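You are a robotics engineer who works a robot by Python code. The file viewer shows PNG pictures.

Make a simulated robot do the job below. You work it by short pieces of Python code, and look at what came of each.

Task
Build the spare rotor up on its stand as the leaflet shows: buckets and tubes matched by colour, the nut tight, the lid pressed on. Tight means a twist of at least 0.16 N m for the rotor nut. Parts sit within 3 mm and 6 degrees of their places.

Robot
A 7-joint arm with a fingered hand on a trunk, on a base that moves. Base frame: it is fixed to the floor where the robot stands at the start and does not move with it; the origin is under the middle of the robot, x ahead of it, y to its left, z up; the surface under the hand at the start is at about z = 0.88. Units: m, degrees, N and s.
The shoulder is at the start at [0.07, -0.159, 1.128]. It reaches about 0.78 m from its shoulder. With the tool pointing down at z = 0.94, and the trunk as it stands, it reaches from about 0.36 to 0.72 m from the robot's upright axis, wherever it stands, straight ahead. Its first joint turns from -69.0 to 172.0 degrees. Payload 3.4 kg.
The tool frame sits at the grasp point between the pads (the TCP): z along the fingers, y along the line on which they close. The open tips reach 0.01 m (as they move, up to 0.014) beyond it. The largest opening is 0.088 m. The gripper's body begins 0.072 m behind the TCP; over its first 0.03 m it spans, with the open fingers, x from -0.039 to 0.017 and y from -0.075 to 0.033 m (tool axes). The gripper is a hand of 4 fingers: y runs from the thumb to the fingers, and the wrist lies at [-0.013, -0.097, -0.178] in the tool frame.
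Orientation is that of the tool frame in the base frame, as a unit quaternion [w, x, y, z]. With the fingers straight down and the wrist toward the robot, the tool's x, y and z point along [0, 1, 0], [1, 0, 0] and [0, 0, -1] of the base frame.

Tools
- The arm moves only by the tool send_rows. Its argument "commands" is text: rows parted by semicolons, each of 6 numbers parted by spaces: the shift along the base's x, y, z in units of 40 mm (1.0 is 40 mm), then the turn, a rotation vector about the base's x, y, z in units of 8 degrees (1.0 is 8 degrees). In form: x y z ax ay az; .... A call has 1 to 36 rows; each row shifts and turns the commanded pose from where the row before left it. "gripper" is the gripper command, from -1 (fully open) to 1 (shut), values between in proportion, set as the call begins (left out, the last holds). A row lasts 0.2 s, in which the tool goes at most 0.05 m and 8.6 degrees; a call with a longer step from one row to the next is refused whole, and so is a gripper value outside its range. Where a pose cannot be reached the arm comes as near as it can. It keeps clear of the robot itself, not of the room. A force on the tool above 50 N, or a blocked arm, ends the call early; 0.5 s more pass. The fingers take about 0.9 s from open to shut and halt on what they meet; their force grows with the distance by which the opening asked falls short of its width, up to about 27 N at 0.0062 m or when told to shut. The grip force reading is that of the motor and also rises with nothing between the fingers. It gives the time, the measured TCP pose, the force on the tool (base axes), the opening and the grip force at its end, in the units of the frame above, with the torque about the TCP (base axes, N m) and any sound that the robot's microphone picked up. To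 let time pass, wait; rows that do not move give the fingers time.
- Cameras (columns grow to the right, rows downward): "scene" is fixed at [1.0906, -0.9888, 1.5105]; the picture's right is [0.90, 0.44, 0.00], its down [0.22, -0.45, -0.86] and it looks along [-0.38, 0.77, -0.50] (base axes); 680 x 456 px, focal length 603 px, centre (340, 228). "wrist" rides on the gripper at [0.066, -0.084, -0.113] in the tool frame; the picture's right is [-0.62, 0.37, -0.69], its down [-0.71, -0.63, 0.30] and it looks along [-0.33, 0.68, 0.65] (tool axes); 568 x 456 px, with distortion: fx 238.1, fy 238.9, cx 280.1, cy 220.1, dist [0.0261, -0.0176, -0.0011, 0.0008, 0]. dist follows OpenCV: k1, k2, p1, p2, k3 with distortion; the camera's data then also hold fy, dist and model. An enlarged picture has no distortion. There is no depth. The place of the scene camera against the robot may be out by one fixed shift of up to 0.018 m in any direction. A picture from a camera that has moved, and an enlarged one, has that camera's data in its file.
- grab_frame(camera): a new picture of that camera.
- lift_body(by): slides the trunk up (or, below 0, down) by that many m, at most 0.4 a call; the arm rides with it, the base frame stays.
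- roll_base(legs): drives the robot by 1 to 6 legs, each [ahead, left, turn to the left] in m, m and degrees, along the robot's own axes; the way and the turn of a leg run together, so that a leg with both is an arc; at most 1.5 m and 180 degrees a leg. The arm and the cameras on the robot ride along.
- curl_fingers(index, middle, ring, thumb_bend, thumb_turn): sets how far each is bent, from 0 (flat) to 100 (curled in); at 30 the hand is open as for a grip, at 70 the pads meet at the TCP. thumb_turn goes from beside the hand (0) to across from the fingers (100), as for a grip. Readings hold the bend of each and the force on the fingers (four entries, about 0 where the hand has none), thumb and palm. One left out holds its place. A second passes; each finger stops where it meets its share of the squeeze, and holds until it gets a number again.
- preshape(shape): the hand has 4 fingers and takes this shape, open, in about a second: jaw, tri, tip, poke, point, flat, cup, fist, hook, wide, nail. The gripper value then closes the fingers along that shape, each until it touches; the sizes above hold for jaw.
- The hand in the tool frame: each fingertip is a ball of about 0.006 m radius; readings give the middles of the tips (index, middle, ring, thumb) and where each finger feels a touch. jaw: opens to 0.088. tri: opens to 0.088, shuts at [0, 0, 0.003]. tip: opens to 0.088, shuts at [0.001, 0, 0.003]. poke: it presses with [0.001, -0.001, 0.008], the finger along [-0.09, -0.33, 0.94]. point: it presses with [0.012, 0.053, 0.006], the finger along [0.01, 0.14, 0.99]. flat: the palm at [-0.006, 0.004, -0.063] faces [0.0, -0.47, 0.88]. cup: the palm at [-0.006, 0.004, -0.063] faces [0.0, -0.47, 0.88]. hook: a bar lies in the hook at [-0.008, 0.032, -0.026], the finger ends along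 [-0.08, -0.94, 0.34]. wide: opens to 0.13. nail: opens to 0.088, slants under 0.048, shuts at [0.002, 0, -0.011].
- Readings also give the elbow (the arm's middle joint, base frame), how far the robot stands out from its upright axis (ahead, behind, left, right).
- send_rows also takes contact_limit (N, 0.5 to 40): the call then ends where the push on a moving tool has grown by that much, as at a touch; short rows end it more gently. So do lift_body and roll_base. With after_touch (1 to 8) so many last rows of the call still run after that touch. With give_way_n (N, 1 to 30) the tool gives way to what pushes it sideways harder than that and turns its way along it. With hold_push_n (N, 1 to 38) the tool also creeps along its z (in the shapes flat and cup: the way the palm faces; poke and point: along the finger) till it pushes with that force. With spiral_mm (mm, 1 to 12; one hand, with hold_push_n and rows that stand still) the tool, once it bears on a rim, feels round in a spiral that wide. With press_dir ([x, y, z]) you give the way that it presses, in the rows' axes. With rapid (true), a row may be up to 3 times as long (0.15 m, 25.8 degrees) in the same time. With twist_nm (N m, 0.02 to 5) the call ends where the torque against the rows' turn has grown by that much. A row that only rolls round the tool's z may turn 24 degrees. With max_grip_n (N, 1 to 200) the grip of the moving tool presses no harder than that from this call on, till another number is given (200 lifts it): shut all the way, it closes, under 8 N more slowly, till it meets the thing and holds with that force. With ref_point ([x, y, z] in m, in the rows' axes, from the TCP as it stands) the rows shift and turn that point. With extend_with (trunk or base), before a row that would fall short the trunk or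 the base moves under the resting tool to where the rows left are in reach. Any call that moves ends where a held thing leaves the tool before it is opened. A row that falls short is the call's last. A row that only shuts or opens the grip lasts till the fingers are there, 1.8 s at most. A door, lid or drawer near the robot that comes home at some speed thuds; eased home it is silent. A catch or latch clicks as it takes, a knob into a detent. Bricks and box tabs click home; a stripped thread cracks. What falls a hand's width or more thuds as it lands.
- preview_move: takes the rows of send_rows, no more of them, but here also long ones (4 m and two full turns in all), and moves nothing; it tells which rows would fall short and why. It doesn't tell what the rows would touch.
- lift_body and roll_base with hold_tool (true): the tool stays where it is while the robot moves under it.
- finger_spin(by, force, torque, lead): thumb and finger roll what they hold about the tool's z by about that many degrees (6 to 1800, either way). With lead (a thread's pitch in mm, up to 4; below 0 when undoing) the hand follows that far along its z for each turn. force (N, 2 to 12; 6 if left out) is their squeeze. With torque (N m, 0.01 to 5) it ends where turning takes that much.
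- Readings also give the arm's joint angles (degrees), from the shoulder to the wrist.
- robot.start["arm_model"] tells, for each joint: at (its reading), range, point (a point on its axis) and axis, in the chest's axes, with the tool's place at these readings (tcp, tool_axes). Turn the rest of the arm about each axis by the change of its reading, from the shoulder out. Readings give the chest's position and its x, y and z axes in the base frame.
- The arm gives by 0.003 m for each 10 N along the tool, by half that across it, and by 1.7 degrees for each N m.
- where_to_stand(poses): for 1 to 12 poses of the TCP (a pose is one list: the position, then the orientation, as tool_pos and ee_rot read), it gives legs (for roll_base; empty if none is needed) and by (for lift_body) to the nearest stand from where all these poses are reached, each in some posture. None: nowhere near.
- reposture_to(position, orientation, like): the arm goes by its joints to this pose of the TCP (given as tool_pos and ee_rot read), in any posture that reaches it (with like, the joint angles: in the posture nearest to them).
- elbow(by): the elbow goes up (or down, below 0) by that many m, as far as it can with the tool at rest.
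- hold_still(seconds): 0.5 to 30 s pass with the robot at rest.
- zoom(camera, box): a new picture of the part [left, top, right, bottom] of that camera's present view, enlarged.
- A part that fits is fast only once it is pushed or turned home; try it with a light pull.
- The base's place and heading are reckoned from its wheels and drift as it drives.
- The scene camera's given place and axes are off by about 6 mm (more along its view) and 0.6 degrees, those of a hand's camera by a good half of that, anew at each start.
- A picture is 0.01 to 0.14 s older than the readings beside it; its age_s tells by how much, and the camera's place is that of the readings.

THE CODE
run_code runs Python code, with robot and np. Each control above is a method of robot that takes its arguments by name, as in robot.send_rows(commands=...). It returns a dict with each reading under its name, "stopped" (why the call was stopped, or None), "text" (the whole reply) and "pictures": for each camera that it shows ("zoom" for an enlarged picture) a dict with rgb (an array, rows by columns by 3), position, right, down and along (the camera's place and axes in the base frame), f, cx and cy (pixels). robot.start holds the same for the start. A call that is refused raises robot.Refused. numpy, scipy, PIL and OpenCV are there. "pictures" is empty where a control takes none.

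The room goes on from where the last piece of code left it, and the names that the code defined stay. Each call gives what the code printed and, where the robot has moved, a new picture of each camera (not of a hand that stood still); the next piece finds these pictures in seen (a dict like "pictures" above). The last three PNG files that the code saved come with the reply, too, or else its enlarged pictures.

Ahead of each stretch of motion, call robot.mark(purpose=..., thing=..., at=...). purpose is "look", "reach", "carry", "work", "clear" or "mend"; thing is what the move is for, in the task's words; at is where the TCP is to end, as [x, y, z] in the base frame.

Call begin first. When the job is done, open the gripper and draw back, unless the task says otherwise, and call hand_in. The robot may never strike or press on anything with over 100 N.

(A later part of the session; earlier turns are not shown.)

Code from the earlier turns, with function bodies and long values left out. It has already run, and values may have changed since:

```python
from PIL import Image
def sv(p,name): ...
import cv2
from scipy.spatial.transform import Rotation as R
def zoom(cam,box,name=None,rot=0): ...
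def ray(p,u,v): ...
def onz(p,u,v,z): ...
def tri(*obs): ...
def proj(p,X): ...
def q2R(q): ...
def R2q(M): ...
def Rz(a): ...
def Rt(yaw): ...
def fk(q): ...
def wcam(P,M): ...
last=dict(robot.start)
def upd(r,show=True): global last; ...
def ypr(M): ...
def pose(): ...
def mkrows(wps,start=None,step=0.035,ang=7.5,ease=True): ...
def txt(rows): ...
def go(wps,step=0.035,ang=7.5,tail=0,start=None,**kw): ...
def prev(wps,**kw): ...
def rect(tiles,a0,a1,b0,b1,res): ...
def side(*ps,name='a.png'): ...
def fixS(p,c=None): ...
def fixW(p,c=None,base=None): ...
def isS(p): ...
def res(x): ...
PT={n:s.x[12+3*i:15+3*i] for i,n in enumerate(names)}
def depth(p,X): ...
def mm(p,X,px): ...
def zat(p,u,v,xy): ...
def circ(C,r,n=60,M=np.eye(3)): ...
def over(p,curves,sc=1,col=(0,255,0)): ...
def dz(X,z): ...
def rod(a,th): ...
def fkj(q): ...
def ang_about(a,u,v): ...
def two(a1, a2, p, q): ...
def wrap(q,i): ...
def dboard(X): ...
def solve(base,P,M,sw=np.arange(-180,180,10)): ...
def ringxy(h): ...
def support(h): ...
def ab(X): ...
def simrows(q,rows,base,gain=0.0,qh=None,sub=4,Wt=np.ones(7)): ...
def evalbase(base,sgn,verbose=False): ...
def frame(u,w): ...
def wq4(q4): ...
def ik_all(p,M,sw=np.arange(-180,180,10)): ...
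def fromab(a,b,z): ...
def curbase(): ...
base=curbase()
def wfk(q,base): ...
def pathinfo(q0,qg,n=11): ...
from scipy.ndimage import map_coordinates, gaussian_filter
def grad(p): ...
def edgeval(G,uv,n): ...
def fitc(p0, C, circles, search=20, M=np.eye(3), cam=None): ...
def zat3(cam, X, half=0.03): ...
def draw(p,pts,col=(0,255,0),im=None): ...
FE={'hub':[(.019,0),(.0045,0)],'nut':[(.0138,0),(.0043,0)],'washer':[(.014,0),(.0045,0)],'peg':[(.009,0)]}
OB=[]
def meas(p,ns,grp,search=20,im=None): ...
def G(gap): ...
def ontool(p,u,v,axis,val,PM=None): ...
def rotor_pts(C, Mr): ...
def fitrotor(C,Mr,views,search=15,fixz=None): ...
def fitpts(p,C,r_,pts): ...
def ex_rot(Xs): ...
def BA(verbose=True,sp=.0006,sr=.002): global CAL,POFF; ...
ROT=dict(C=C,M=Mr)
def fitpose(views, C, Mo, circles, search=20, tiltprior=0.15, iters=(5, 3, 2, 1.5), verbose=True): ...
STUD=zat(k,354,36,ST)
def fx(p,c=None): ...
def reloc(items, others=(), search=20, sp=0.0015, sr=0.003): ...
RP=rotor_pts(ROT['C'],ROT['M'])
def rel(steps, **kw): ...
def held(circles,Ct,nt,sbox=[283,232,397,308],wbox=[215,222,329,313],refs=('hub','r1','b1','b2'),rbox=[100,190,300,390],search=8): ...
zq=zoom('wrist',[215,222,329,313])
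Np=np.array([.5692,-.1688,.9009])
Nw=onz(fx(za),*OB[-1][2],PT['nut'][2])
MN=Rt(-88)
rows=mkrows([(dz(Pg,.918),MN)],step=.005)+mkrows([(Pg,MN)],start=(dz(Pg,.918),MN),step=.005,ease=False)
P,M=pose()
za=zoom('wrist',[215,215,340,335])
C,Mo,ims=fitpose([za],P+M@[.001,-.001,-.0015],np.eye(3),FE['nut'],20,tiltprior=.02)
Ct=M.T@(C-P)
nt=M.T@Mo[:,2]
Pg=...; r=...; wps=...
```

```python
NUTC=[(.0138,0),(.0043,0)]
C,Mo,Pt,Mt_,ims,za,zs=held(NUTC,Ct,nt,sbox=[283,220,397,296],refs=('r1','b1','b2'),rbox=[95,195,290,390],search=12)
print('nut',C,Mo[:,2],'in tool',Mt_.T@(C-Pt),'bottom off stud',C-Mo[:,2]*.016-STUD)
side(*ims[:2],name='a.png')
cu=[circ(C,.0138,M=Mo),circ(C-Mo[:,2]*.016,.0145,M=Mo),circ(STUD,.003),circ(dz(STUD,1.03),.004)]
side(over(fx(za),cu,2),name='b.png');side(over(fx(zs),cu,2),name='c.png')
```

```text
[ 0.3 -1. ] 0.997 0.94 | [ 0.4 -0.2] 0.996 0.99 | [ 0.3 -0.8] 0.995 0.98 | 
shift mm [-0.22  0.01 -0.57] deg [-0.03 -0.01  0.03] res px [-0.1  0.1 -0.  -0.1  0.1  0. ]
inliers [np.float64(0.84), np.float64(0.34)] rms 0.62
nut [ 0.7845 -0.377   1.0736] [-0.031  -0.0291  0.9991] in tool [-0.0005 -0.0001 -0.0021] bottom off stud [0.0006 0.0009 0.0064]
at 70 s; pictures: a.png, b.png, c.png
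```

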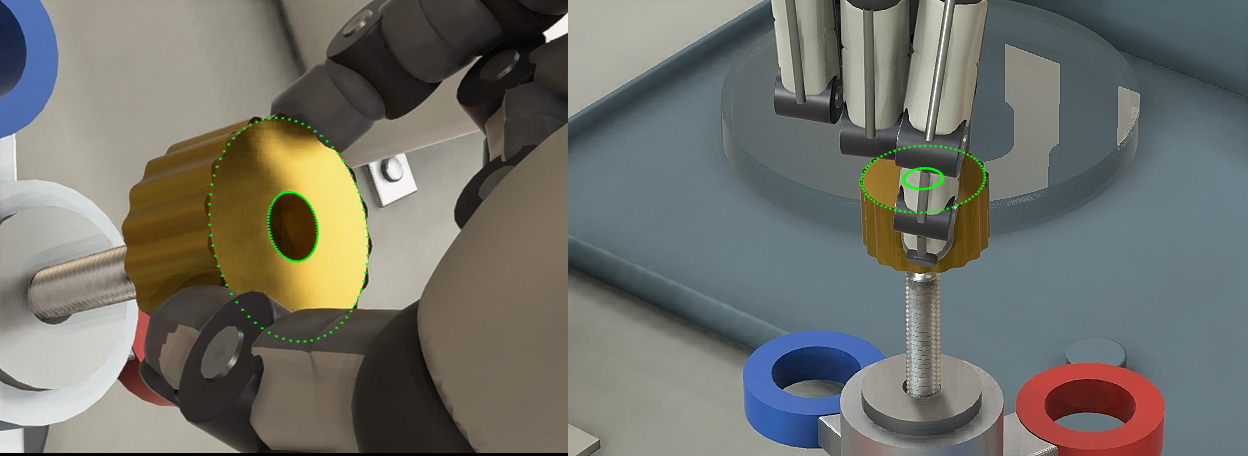

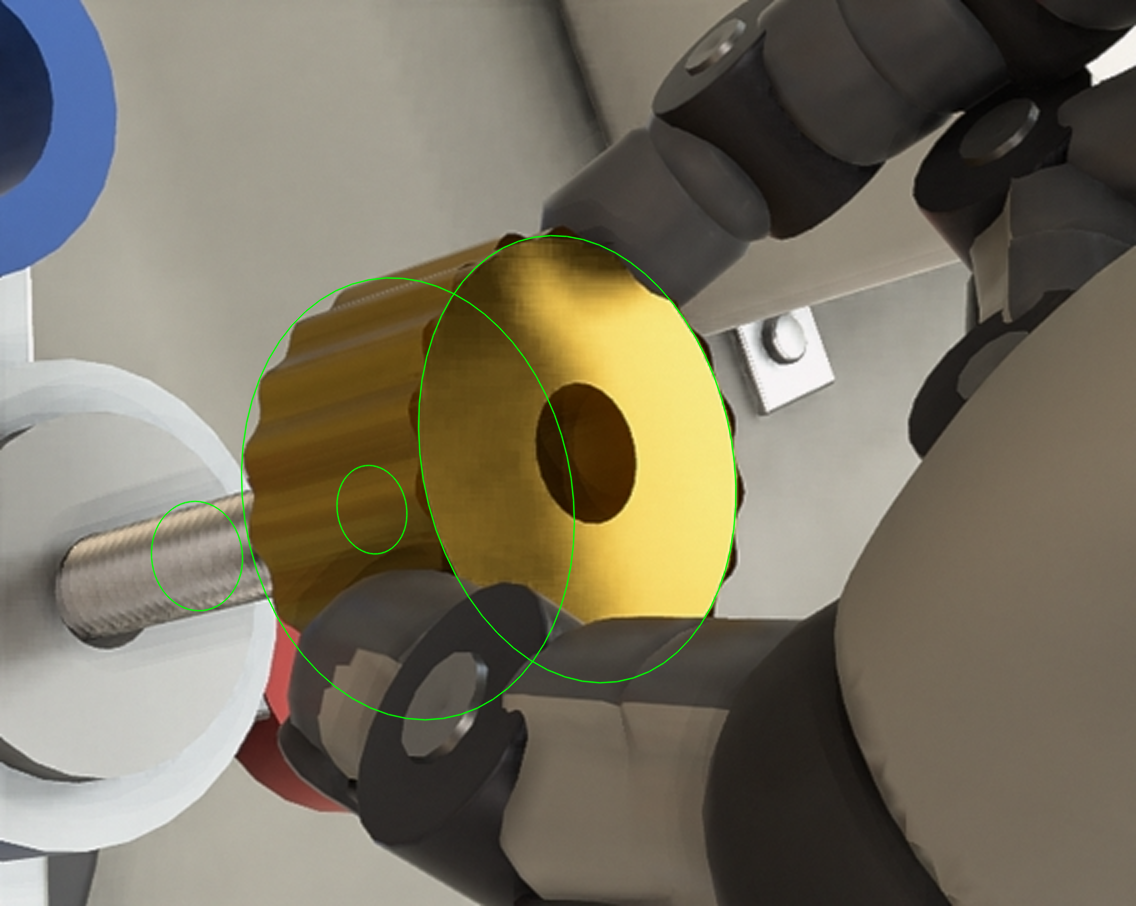

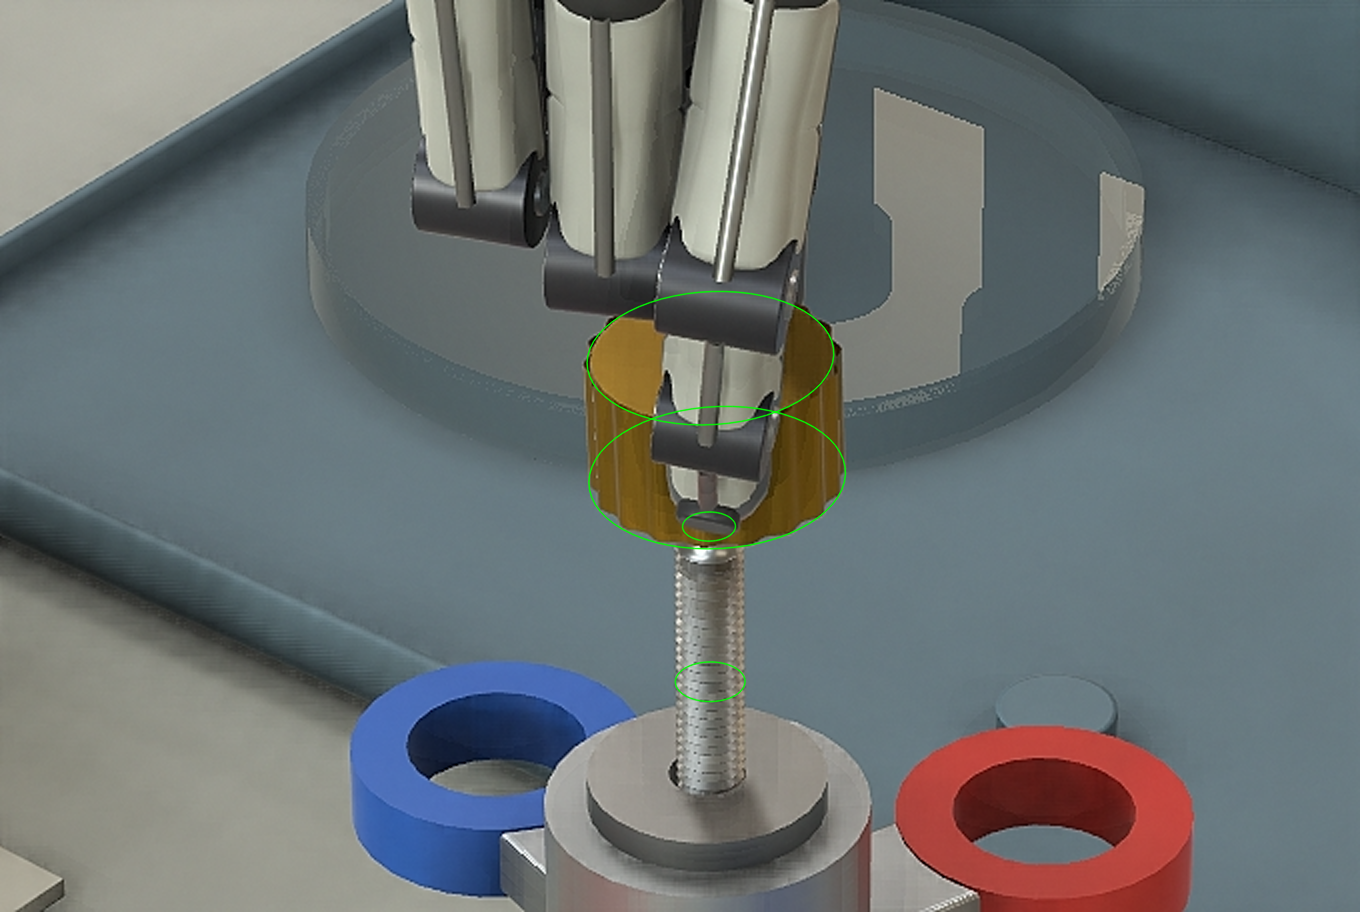

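```python
Ct=Mt_.T@(C-Pt);nt=Mt_.T@Mo[:,2]
r=rel([((-.0005,-.0008,-.001),1),((0,0,-.003),1),((0,0,-.036),15)],contact_limit=3);print(r['fingertips'],r['text'][-300:])
C,Mo,Pt,Mt_,ims,za,zs=held(NUTC,Ct,nt,sbox=[283,230,397,306],refs=('r1','b1','b2'),rbox=[95,190,300,395],search=12)
print('nut',C,Mo[:,2],'in tool',Mt_.T@(C-Pt),'bottom off stud',C-Mo[:,2]*.016-STUD)
side(*ims[:2],name='a.png')
```

```text
t 73.8 stop stopped in row 17: the force on the tool changed by as much as was asked; the commanded pose now lies on the row's line, as far along as the tool got P [0.7853, -0.3775, 1.036] yaw/tilt [-69.9   0.3   0.1] F [2.3, -0.1, 1.3] T [-0.05, -0.06, 0.01] gap 0.0242 grip 9.2 ff [8.2, 0.0, 0.1, 0.1, 8.5, 0.0] q [127.9, 61.3, -105.2, 82.5, 65.5, -37.5, 7.0] elb [0.5964, -0.0426, 1.2873]
[[0.0006, 0.0175, 0.0028], [-0.0066, -0.0022, -0.0492], [-0.0206, -0.0033, -0.0552], [0.0006, -0.0177, 0.0023]] .23, 0.265, 0.706]
chest position: [0.1589, -0.1057, 1.2127]
chest axes: [[0.2101, 0.9777, 0.0002], [-0.9777, 0.2101, 0.0023], [0.0022, -0.0007, 1.0]]
stopped in row 17: the force on the tool changed by as much as was asked; the commanded pose now lies on the row's line, as far along as the tool got
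[2.8 1.7] 0.986 0.95 | [1.4 0.6] 0.987 0.98 | [1.1 2.2] 0.989 0.98 | 
shift mm [0.83 0.7  0.79] deg [-0.03 -0.02  0.01] res px [-0.1  0.1  0.  -0.   0.1 -0.1]
inliers [np.float64(0.6), np.float64(0.4)] rms 0.72
nut [ 0.7836 -0.3785  1.0366] [-0.0034  0.0138  0.9999] in tool [-0.003   0.0007  0.0001] bottom off stud [-0.0007 -0.0014 -0.0306]
at 74 s; pictures: scene, wrist, a.png
```

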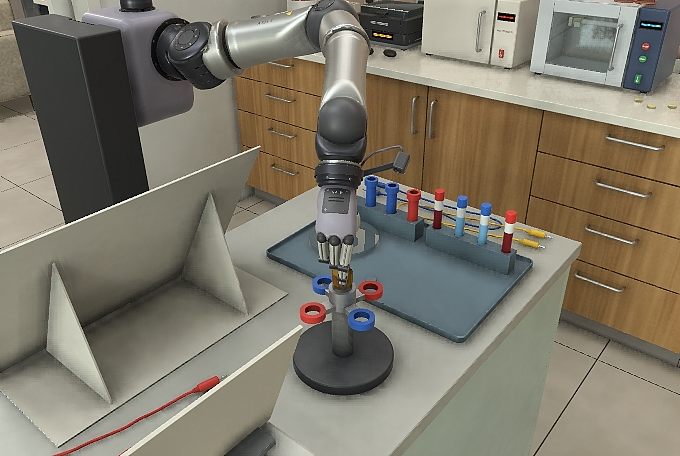

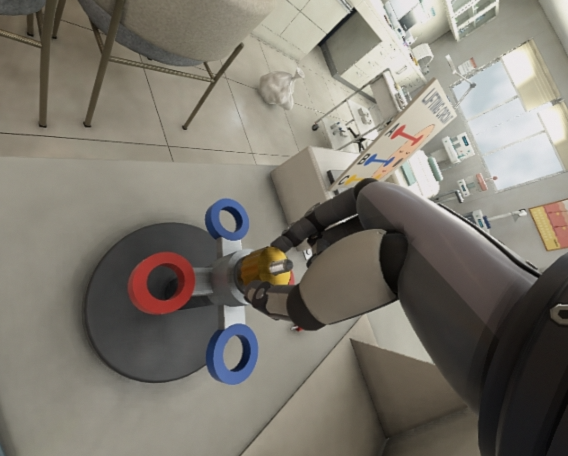

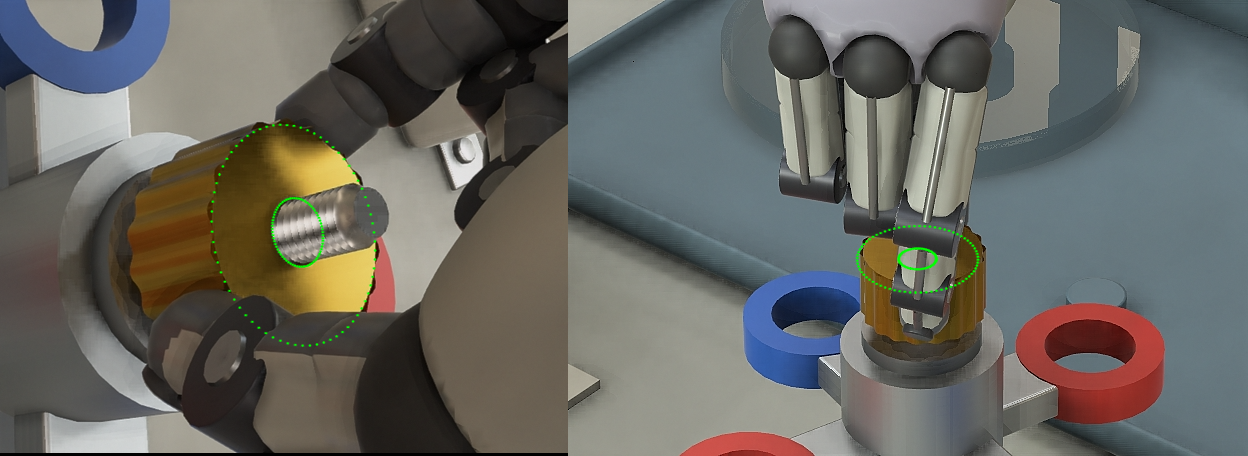

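```python
r=robot.grab_frame(camera='wrist');print(r['text'][:300])
C,Mo,Pt,Mt_,ims,za,zs=held(NUTC,Ct,np.array([0,0,-1.]),sbox=[283,240,397,316],refs=('r1','b1','b2'),rbox=[95,190,300,395],search=6)
print('nut',C,Mo[:,2],'in tool',Mt_.T@(C-Pt),'bottom off stud',C-Mo[:,2]*.016-STUD,'tool',Pt)
cu=[circ(dz(STUD,1.0375),.0138),circ(dz(STUD,1.0215),.0145),circ(STUD,.003),circ(dz(STUD,1.0169),.014),circ(ROT['C'],.019)]
side(over(fx(za),cu,2),name='b.png');side(over(fx(zs),cu,2),name='c.png');side(ims[2],name='a.png')
```

```text
taken
[2.8 1.7] 0.986 0.95 | [1.4 0.6] 0.987 0.98 | [1.1 2.2] 0.989 0.98 | 
shift mm [0.83 0.7  0.79] deg [-0.03 -0.03  0.01] res px [-0.1  0.1  0.  -0.   0.1 -0.1]
inliers [np.float64(0.65), np.float64(0.35)] rms 0.69
nut [ 0.7842 -0.3769  1.0384] [ 0.0033 -0.0157  0.9999] in tool [-0.0019 -0.0006 -0.0016] bottom off stud [-0.0002  0.0007 -0.0289] tool [ 0.7861 -0.3768  1.0368]
at 74 s; pictures: b.png, c.png, a.png
```

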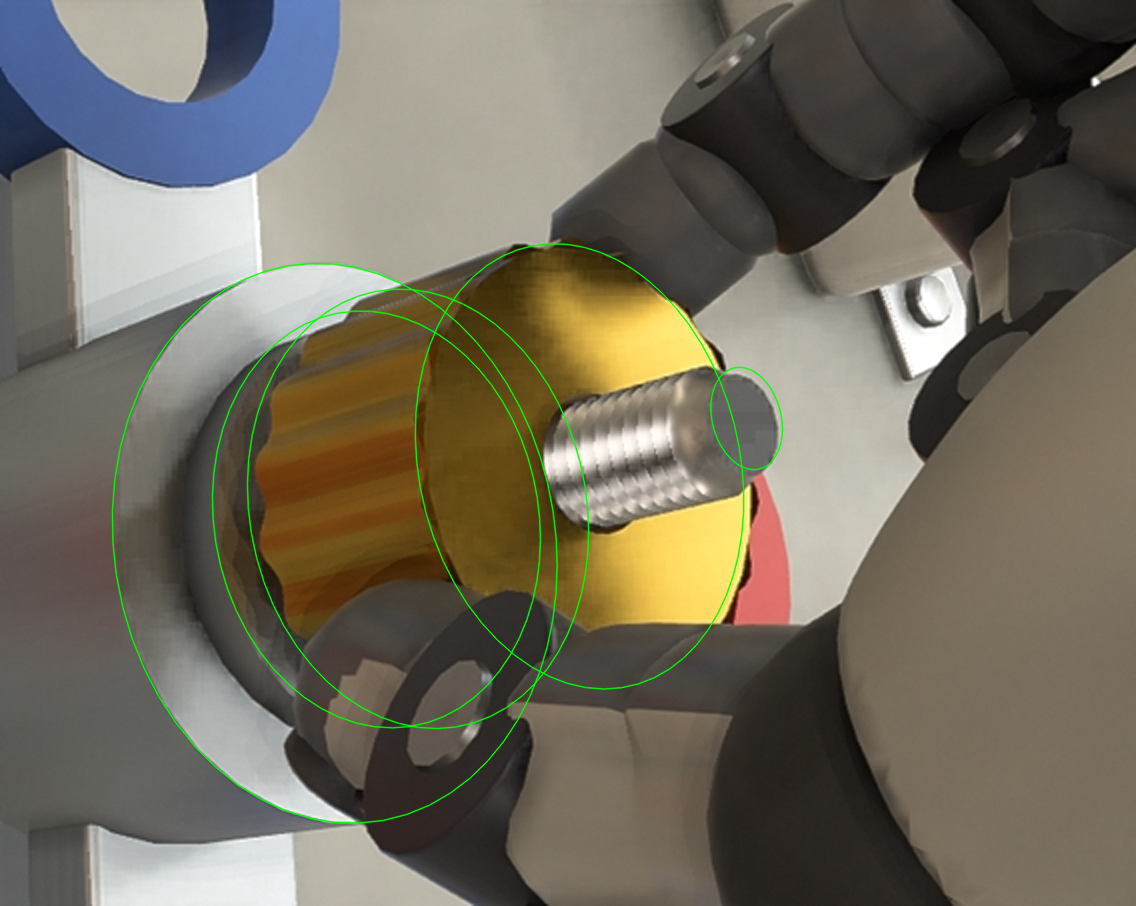

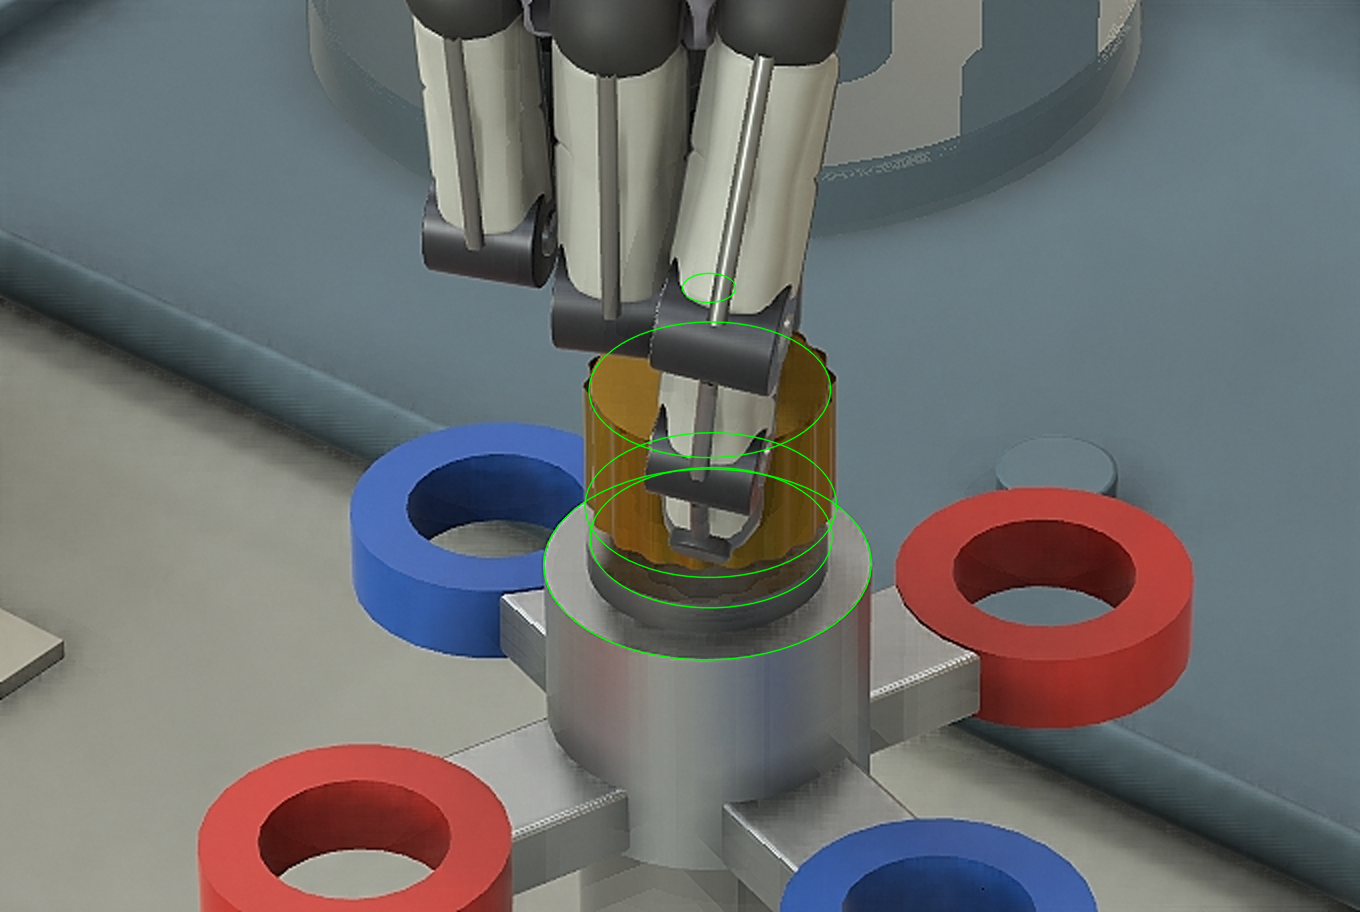

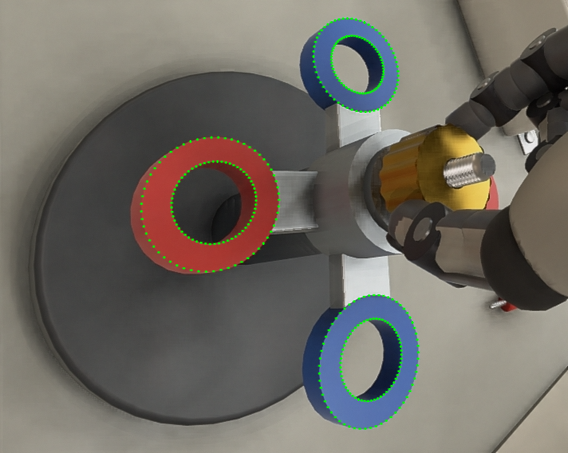

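```python
robot.mark(purpose='work',thing='rotor nut',at=[float(STUD[0]),float(STUD[1]),1.031])
r=upd(robot.finger_spin(by=540,force=6,torque=.1,lead=1.25));print(r['text'])
def nutz():
    zs=zoom('scene',[283,240,397,316]);za=zoom('wrist',[215,222,329,313]);zr=zoom('wrist',[95,190,300,395])
    Pt,Mt_,ims=reloc([(zr,RP[n],FE[n]) for n in('r1','b1','b2')],[za])
    zz=np.arange(1.030,1.042,.0001);c=fx(za);Gd=grad(za);sc=[]
    for z_ in zz:
        uv=proj(c,circ(dz(STUD,z_)+[0,.0003,0],.0138,121))[:-1];t=np.roll(uv,-1,0)-np.roll(uv,1,0);n=np.stack([t[:,1],-t[:,0]],1);n/=np.linalg.norm(n,axis=1)[:,None];sc.append(np.sqrt(edgeval(Gd,uv,n)).mean())
    z_=zz[np.argmax(sc)];cu=[circ(dz(STUD,z_),.0138),circ(dz(STUD,z_-.016),.0145),circ(dz(STUD,1.0169),.014)]
    side(over(c,cu),over(fx(zs),cu),name='a.png');side(cv2.resize(zs['rgb'][120:380,200:520],None,fx=3,fy=3,interpolation=cv2.INTER_CUBIC),name='b.png');print('nut top',z_,'tool',Pt);return z_
nutz()
```

```text
t 102.1 stop None P [0.7849, -0.3783, 1.0345] yaw/tilt [-69.9   0.3   0.1] F [0.3, -0.2, 0.5] T [-0.01, 0.02, -0.01] gap 0.0299 grip 0.0 ff [0.0, 0.0, 0.0, 0.0, 0.0, 0.1] q [128.0, 61.4, -105.0, 82.6, 65.6, -37.3, 6.9] elb [0.5964, -0.0426, 1.2873]
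time_s: 102.1
tool_pos: [0.7849, -0.3783, 1.0345]
ee_rot: [-0.003, 0.985, 0.175, 0.0]
force: [0.3, -0.2, 0.5]
wrist_torque: [-0.01, 0.02, -0.01]
finger_gap: 0.0299
grip_force: 0.0
shape: tip
bend: [56.0, 95.0, 98.0, 60.0, 100.0]
finger forces: [0.0, 0.0, 0.0, 0.0, 0.0, 0.1]
fingertips: [[0.0057, 0.0219, 0.0026], [-0.0072, -0.0032, -0.0426], [-0.0208, -0.0038, -0.0499], [-0.0053, -0.0212, 0.0042]]
joint angles: [128.0, 61.4, -105.0, 82.6, 65.6, -37.3, 6.9]
elbow: [0.5964, -0.0426, 1.2873]
trunk travel left (down, up): [-0.835, 0.005]
robot x, y, heading: [0.1554, -0.1078, 77.9]
stands out: [0.254, 0.23, 0.265, 0.708]
chest position: [0.1587, -0.1061, 1.2127]
chest axes: [[0.2102, 0.9777, 0.0005], [-0.9777, 0.2102, 0.0022], [0.002, -0.001, 1.0]]
fingers rolled: 539.0
strokes: 14
[5.2 1.3] 0.992 0.96 | [4.2 1.3] 0.991 0.98 | [3.6 1.3] 0.99 0.98 | 
shift mm [ 1.01  0.74 -0.58] deg [-0.03 -0.01  0.04] res px [-0.1  0.1  0.  -0.1  0.1  0. ]
nut top 1.0360999999999994 tool [ 0.7859 -0.3776  1.0339]
at 102 s; pictures: scene, wrist, a.png, b.png
```

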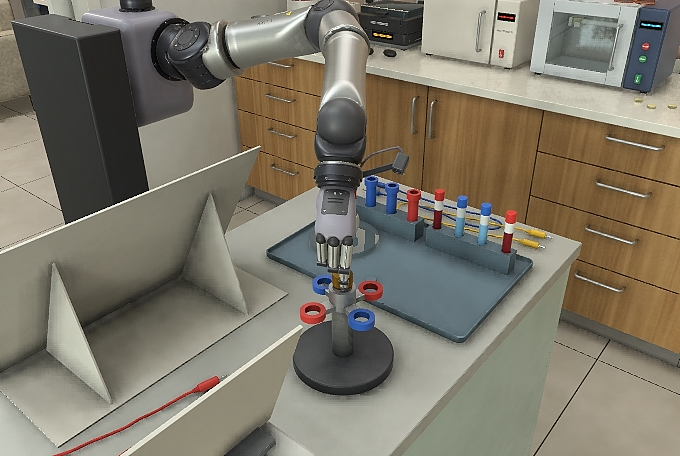

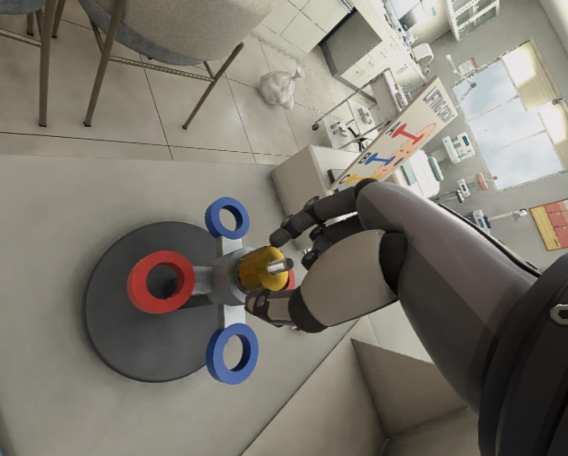

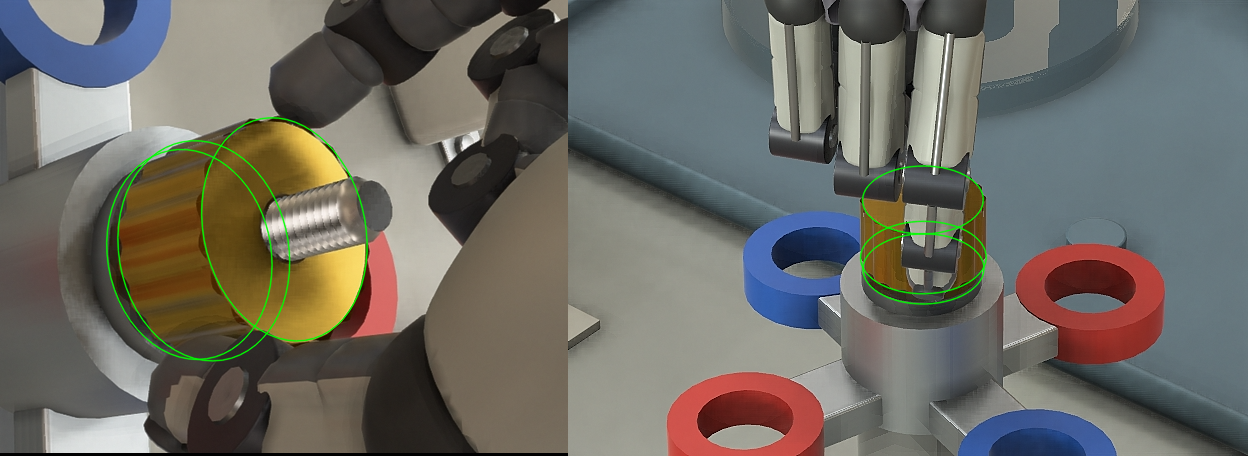

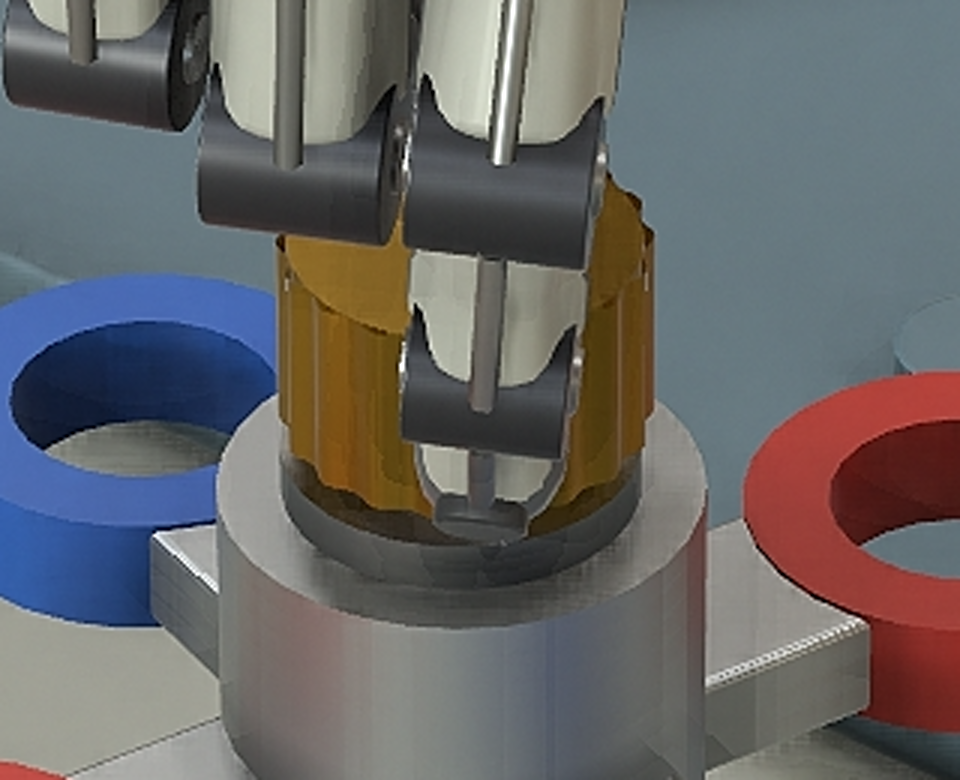

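```python
r=upd(robot.finger_spin(by=1150,force=7,torque=.24,lead=1.25));print(r['text'][-420:]);print(r['fingertips'])
nutz()
```

```text
t 173.2 stop None P [0.7774, -0.3796, 1.0323] yaw/tilt [-109.9    0.6   -0.1] F [-0.5, 0.6, 0.4] T [-0.01, 0.02, -0.01] gap 0.0356 grip 0.1 ff [0.1, 0.0, 0.0, 0.0, 0.2, 0.1] q [110.6, 69.8, -98.3, 63.0, 46.0, -64.5, 64.5] elb [0.6048, -0.0614, 1.2411]
66], [-0.0005, -0.024, 0.0028]]
joint angles: [110.6, 69.8, -98.3, 63.0, 46.0, -64.5, 64.5]
elbow: [0.6048, -0.0614, 1.2411]
trunk travel left (down, up): [-0.835, 0.005]
robot x, y, heading: [0.1554, -0.1078, 77.9]
stands out: [0.254, 0.23, 0.265, 0.765]
chest position: [0.1589, -0.1061, 1.2127]
chest axes: [[0.2101, 0.9777, 0.0005], [-0.9777, 0.2101, 0.0023], [0.0022, -0.001, 1.0]]
fingers rolled: 798.0
strokes: 20
[[-0.0001, 0.0227, 0.0028], [-0.007, -0.0027, -0.0393], [-0.0211, -0.0057, -0.0466], [-0.0005, -0.024, 0.0028]]
[-5.9 -2.1] 1.004 0.96 | [-3.5  4.3] 1.012 0.63 | [ 1.1 -1.6] 0.989 0.97 | 
shift mm [-0.47 -0.69 -0.02] deg [0.06 0.05 1.45] res px [ 0.1  0.2  0.1 -0.3 -0.2  0. ]
nut top 1.0340999999999996 tool [ 0.7769 -0.3803  1.0323]
at 173 s; pictures: scene, wrist, a.png, b.png
```

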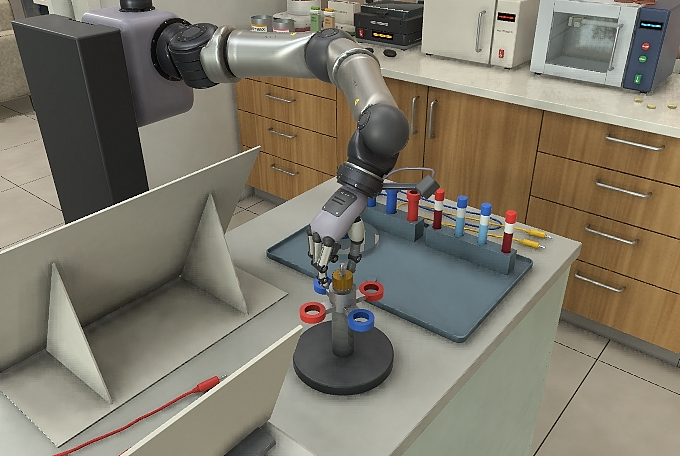

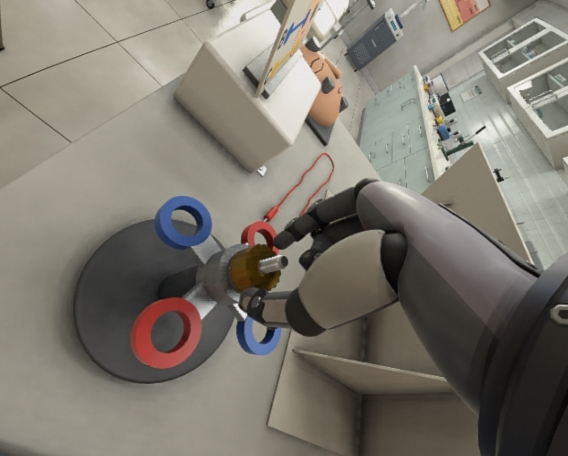

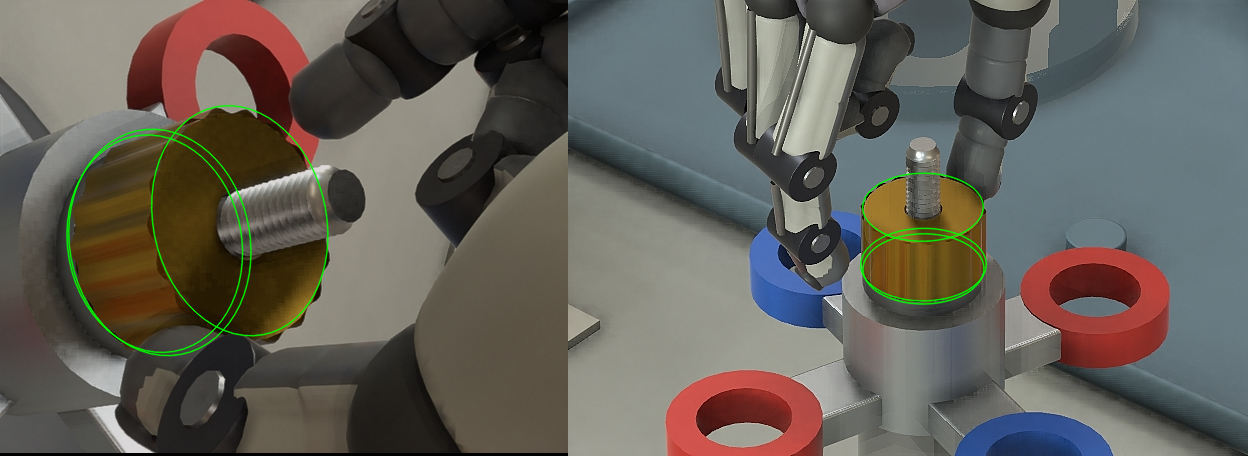

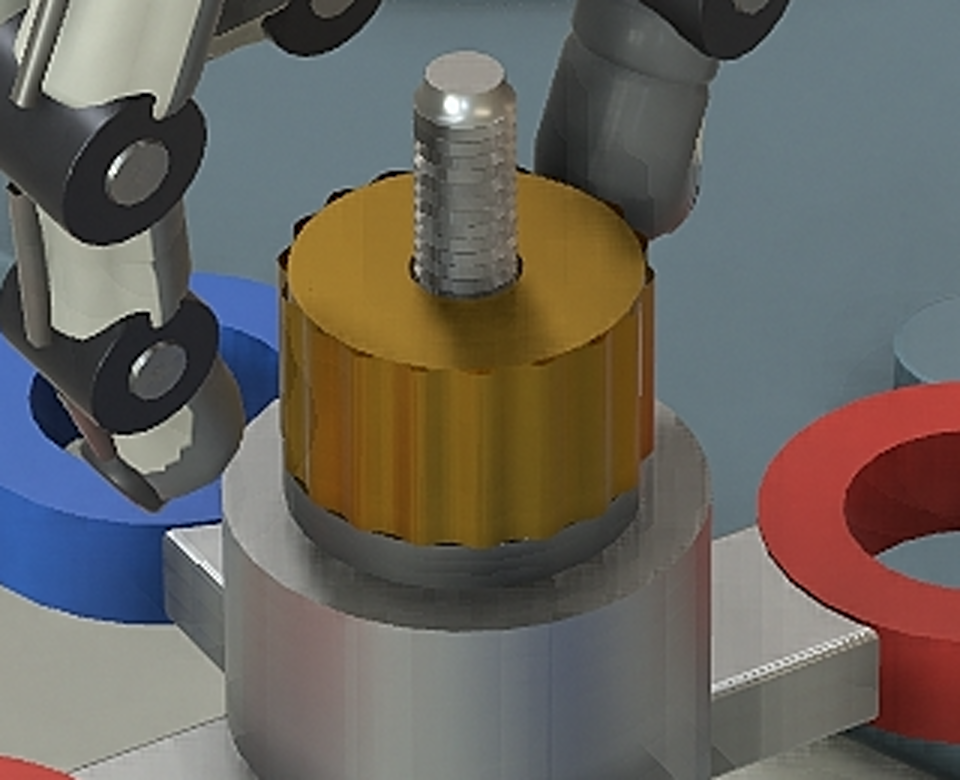

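```python
print(last['text']);print([k for k in last.keys()])
zs=zoom('scene',[283,258,397,334])
C,Mr,ims=fitrotor(ROT['C'],ROT['M'],[(zs,['r1','r2','b2'])],12)
print('hub',C,R.from_matrix(Mr).as_euler('ZYX',degrees=True))
```

```text
time_s: 173.2
tool_pos: [0.7774, -0.3796, 1.0323]
ee_rot: [-0.005, 0.985, -0.173, 0.0]
force: [-0.5, 0.6, 0.4]
mean force: [-2.29, 1.15, -0.42]
wrist_torque: [-0.01, 0.02, -0.01]
finger_gap: 0.0356
grip_force: 0.1
shape: tip
bend: [54.0, 93.0, 95.0, 53.0, 100.0]
finger forces: [0.1, 0.0, 0.0, 0.0, 0.2, 0.1]
fingertips: [[-0.0001, 0.0227, 0.0028], [-0.007, -0.0027, -0.0393], [-0.0211, -0.0057, -0.0466], [-0.0005, -0.024, 0.0028]]
joint angles: [110.6, 69.8, -98.3, 63.0, 46.0, -64.5, 64.5]
elbow: [0.6048, -0.0614, 1.2411]
trunk travel left (down, up): [-0.835, 0.005]
robot x, y, heading: [0.1554, -0.1078, 77.9]
stands out: [0.254, 0.23, 0.265, 0.765]
chest position: [0.1589, -0.1061, 1.2127]
chest axes: [[0.2101, 0.9777, 0.0005], [-0.9777, 0.2101, 0.0023], [0.0022, -0.001, 1.0]]
fingers rolled: 798.0
strokes: 20
['stopped', 'text', 'time_s', 'tool_pos', 'ee_rot', 'force', 'mean force', 'wrist_torque', 'finger_gap', 'grip_force', 'shape', 'bend', 'finger forces', 'fingertips', 'joint angles', 'elbow', 'trunk travel left (down, up)', 'robot x, y, heading', 'stands out', 'chest position', 'chest axes', 'fingers rolled', 'strokes', 'pictures']
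r1 [4.9 3.7] 0.998 0.95 | r2 [-1.2 -2.1] 0.993 0.99 | b2 [-3.1  3. ] 0.995 0.97 | 
res [ 0. -0.  0.  0. -0.  0. -0.  0.]
hub [ 0.7843 -0.3774  1.013 ] [57.9268  0.105  -0.0752]
at 173 s; pictures: 168_zoom.png
```

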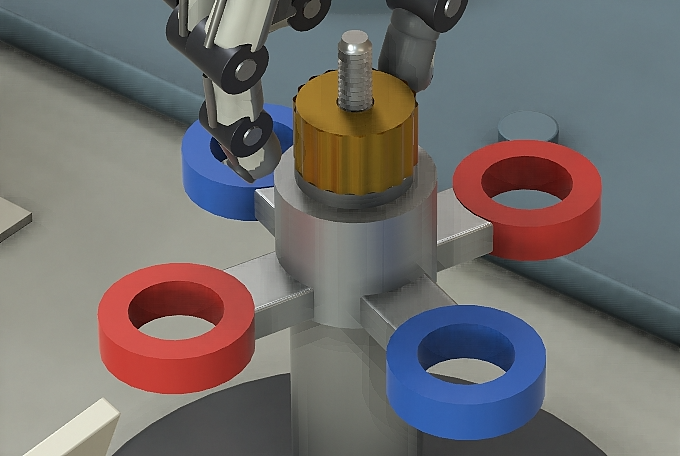

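```python
ROT=dict(C=C,M=Mr);RP=rotor_pts(C,Mr)
P,M=pose();AX=np.array([.7843,-.3773])
robot.mark(purpose='reach',thing='rotor nut',at=[float(AX[0]),float(AX[1]),1.029])
r=go([(np.r_[AX-[.001,0],1.046],Rt(-95),.01),(np.r_[AX-[.0007,0],1.064],Rt(-58),.01)])
r=upd(robot.preshape(shape='tri'))
r=go([(np.r_[AX-[.0007,.0003],1.029],Rt(-58))],step=.008,gripper=G(.044),tail=1);print(r['fingertips'])
zr=zoom('wrist',[95,190,300,395]);Pt,Mt_,ims=reloc([(zr,RP[n],FE[n]) for n in('r1','b1','b2')]);print('nut in tool',Mt_.T@(np.r_[AX,1.033]-Pt))
zoom('scene',[283,240,397,316],'a.png')
```

```text
t 176.0 stop None P [0.7865, -0.3779, 1.0644] yaw/tilt [-58.1  -0.1  -0. ] F [-0.5, 0.0, -0.6] T [-0.04, -0.02, 0.0] gap 0.0355 grip 0.0 ff [0.1, 0.1, 0.1, 0.1, 0.0, 0.0] q [141.7, 57.4, -114.4, 85.5, 70.7, -35.2, -13.9] elb [0.5861, -0.0521, 1.3238]
t 176.9 stop None P [0.7866, -0.3778, 1.0643] yaw/tilt [-58.1  -0.1  -0. ] F [0.8, -0.4, -0.4] T [-0.01, 0.02, 0.01] gap 0.0814 grip 0.1 ff [0.0, 0.0, 0.0, 0.0, 0.0, 0.1] q [141.7, 57.4, -114.4, 85.5, 70.7, -35.2, -13.9] elb [0.5861, -0.0521, 1.3238]
t 178.5 stop None P [0.7841, -0.3777, 1.0279] yaw/tilt [-58.1  -0.1  -0. ] F [0.2, 0.0, -0.1] T [0.0, -0.02, 0.02] gap 0.044 grip 0.1 ff [0.0, 0.0, 0.1, 0.0, 0.0, 0.0] q [143.3, 59.5, -110.7, 86.5, 72.7, -29.4, -16.6] elb [0.5879, -0.0602, 1.3115]
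[[0.0077, 0.0286, 0.0038], [-0.0081, 0.0277, 0.0023], [-0.021, -0.0057, -0.0465], [0.0004, -0.0289, 0.0031]]
[-2.1  1.8] 0.996 0.97 | [-2.4  1.9] 0.996 0.96 | [-2.1  1.7] 0.995 0.98 | 
shift mm [ 0.28 -0.36  0.79] deg [-0.08 -0.02  0.04] res px [-0.2  0.1  0.  -0.1  0.2 -0. ]
nut in tool [ 0.0003 -0.0007 -0.0043]
at 179 s; pictures: scene, wrist, a.png
```

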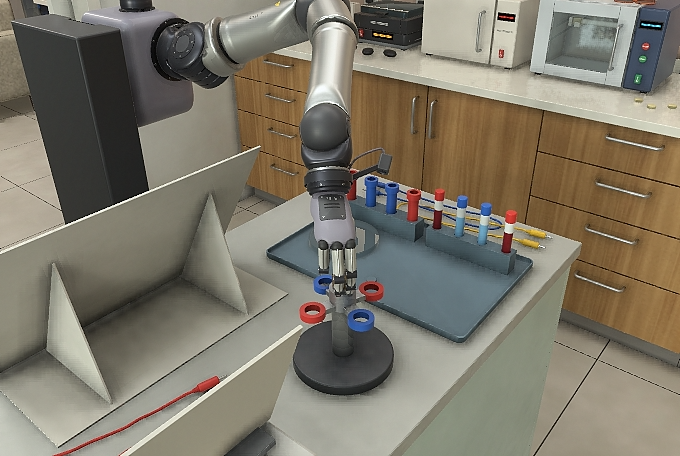

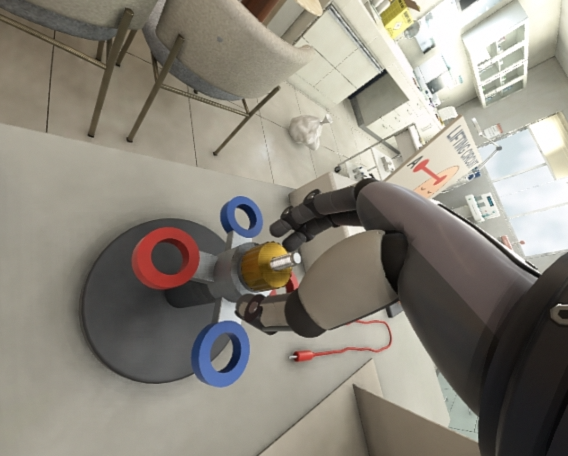

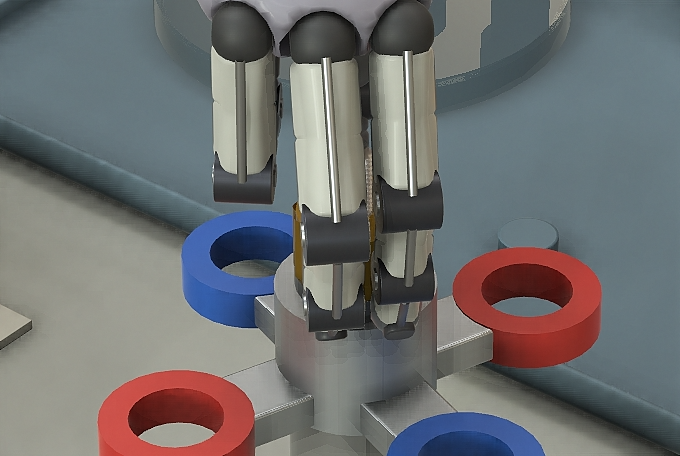

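```python
robot.mark(purpose='work',thing='rotor nut',at=[float(AX[0]),float(AX[1]),1.028])
r=upd(robot.send_rows(commands='0 0 0 0 0 0',gripper=1,max_grip_n=26));print(r['fingertips'])
zq0=zoom('wrist',[215,222,329,313])
r=rel([((0,0,0),30,(0,0,-36))],twist_nm=.22);print(r['fingertips'],r['text'][-250:])
zq1=zoom('wrist',[215,222,329,313]);side(zq0,zq1,name='a.png')
zs=zoom('scene',[283,258,397,334]);C,Mr,ims=fitrotor(ROT['C'],ROT['M'],[(zs,['r1','r2','b2'])],20);print('hub',C,R.from_matrix(Mr).as_euler('ZYX',degrees=True))
```

```text
t 180.4 stop None P [0.7837, -0.3776, 1.028] yaw/tilt [-58.1  -0.1  -0. ] F [-1.4, -1.4, 0.4] T [-0.04, -0.02, 0.02] gap 0.0187 grip 18.1 ff [10.0, 8.2, 0.0, 0.1, 17.1, 0.0] q [143.2, 59.4, -110.5, 86.6, 72.6, -29.3, -16.6] elb [0.5903, -0.0583, 1.313]
[[0.0081, 0.0157, 0.0043], [-0.0076, 0.0148, 0.0033], [-0.0211, -0.0051, -0.0516], [-0.0005, -0.0181, 0.0026]]
t 184.1 stop stopped in row 13: the torque grew by the amount asked; the commanded pose is now the measured one P [0.784, -0.3774, 1.0283] yaw/tilt [-71.7   0.3  -0.2] F [-0.5, -1.1, 0.1] T [-0.03, -0.02, 0.14] gap 0.0164 grip 25.7 ff [15.8, 11.9, 0.0, 0.0, 23.2, 0.0] q [129.3, 61.4, -104.2, 82.5, 61.5, -35.6, 11.1] elb [0.5946, -0.0435, 1.2873]
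[[0.007, 0.0162, 0.0037], [-0.0101, 0.0141, 0.0032], [-0.0212, -0.0023, -0.056], [0.0039, -0.0172, 0.0026]] , 0.23, 0.265, 0.704]
chest position: [0.159, -0.1056, 1.2137]
chest axes: [[0.2101, 0.9777, 0.0009], [-0.9777, 0.2101, 0.0022], [0.002, -0.0014, 1.0]]
stopped in row 13: the torque grew by the amount asked; the commanded pose is now the measured one
r1 [ 0.1 -0. ] 0.996 0.95 | r2 [-0.1 -0. ] 0.994 0.98 | b2 [-0.  0.] 0.995 0.93 | 
res [-0. -0.  0. -0.  0.  0. -0. -0.]
hub [ 0.7844 -0.3776  1.0132] [57.9099  0.1009 -0.0854]
at 184 s; pictures: scene, wrist, a.png
```

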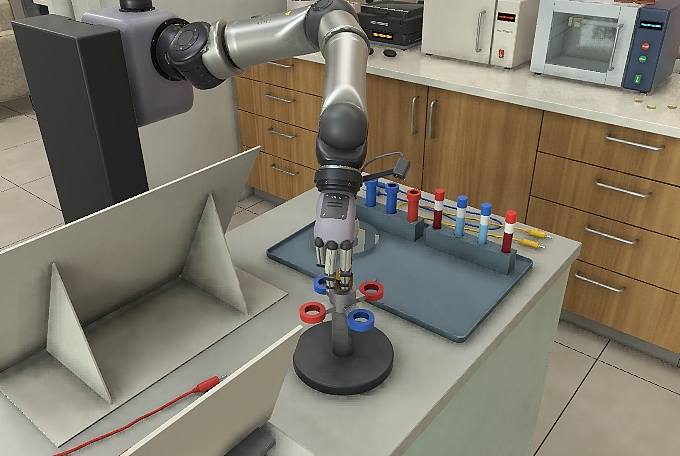

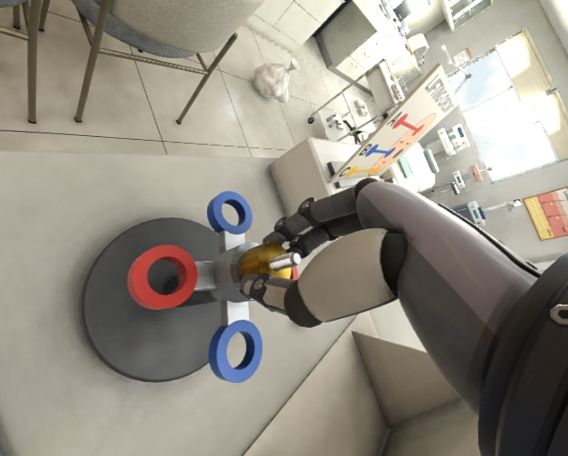

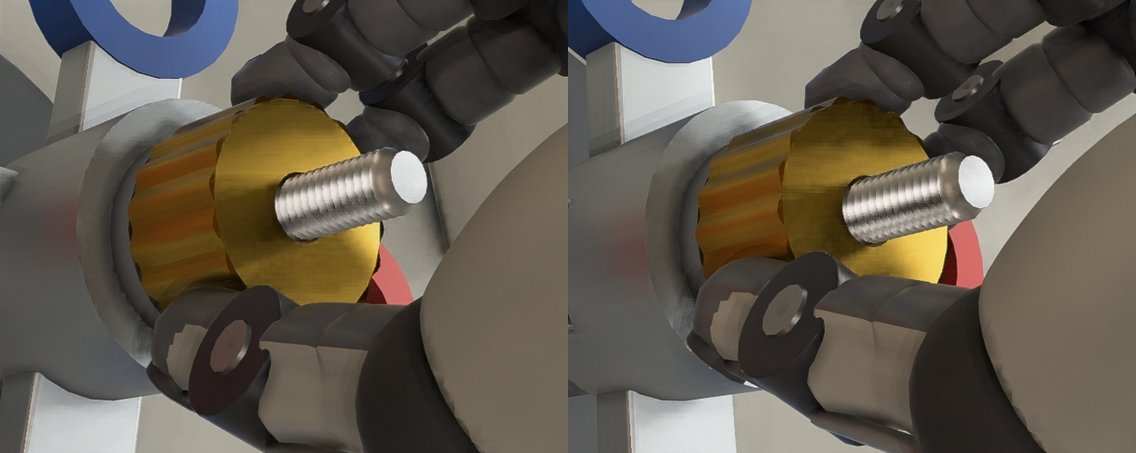

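```python
r=rel([((0,0,0),14,(0,0,-14))],twist_nm=.15);print(r['fingertips'],r['text'][-150:])
def ribs(p,z=1.033):
    a=np.radians(np.arange(0,360,.5));out=[]
    for r_ in(.0141,.0143):
        X=np.stack([AX[0]+r_*np.cos(a),AX[1]+r_*np.sin(a),0*a+z],1);uv=proj(fx(p),X)
        out.append(map_coordinates(p['rgb'][...,0].astype(float)-p['rgb'][...,2],[uv[:,1],uv[:,0]],order=1))
    return np.mean(out,0)
zq2=zoom('wrist',[215,222,329,313]);side(zq1,zq2,name='a.png')
def unwrapnut(p):
    a=np.radians(np.arange(-10,130,.2));zz=np.arange(1.037,1.013,-.0001);A,Z=np.meshgrid(a,zz);X=np.stack([AX[0]+.0143*np.cos(A),AX[1]+.0143*np.sin(A),Z],-1)
    uv=proj(fx(p),X.reshape(-1,3)).reshape(A.shape+(2,)).astype(np.float32);return cv2.remap(p['rgb'],uv[...,0],uv[...,1],cv2.INTER_CUBIC)
Image.fromarray(np.vstack([unwrapnut(p) for p in(zq0,zq1,zq2)])).save('b.png')
zs=zoom('scene',[283,258,397,334]);C,Mr,ims=fitrotor(ROT['C'],ROT['M'],[(zs,['r1','r2','b2'])],20);print('hub',C,R.from_matrix(Mr).as_euler('ZYX',degrees=True))
```

```text
t 187.5 stop None P [0.7862, -0.3776, 1.0275] yaw/tilt [-85.9   0.   -0.2] F [3.1, -1.1, -1.1] T [-0.03, 0.0, 0.17] gap 0.0169 grip 26.1 ff [18.7, 16.6, 0.0, 0.0, 24.9, 0.0] q [118.6, 63.6, -99.6, 76.3, 53.2, -44.8, 34.9] elb [0.6001, -0.0402, 1.2651]
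[[0.0063, 0.015, 0.002], [-0.0092, 0.0159, 0.003], [-0.0212, -0.0023, -0.056], [-0.0022, -0.0171, 0.0015]] .23, 0.265, 0.727]
chest position: [0.1599, -0.1064, 1.2118]
chest axes: [[0.2101, 0.9777, 0.0006], [-0.9777, 0.2101, 0.0034], [0.0032, -0.0013, 1.0]]
r1 [ 0.1 -0. ] 0.996 0.94 | r2 [-0.1 -0. ] 0.994 0.98 | b2 [-0. -0.] 0.995 0.94 | 
res [-0. -0.  0. -0.  0.  0. -0. -0.]
hub [ 0.7844 -0.3776  1.0132] [57.9118  0.1036 -0.0893]
at 188 s; pictures: scene, wrist, a.png, b.png
```

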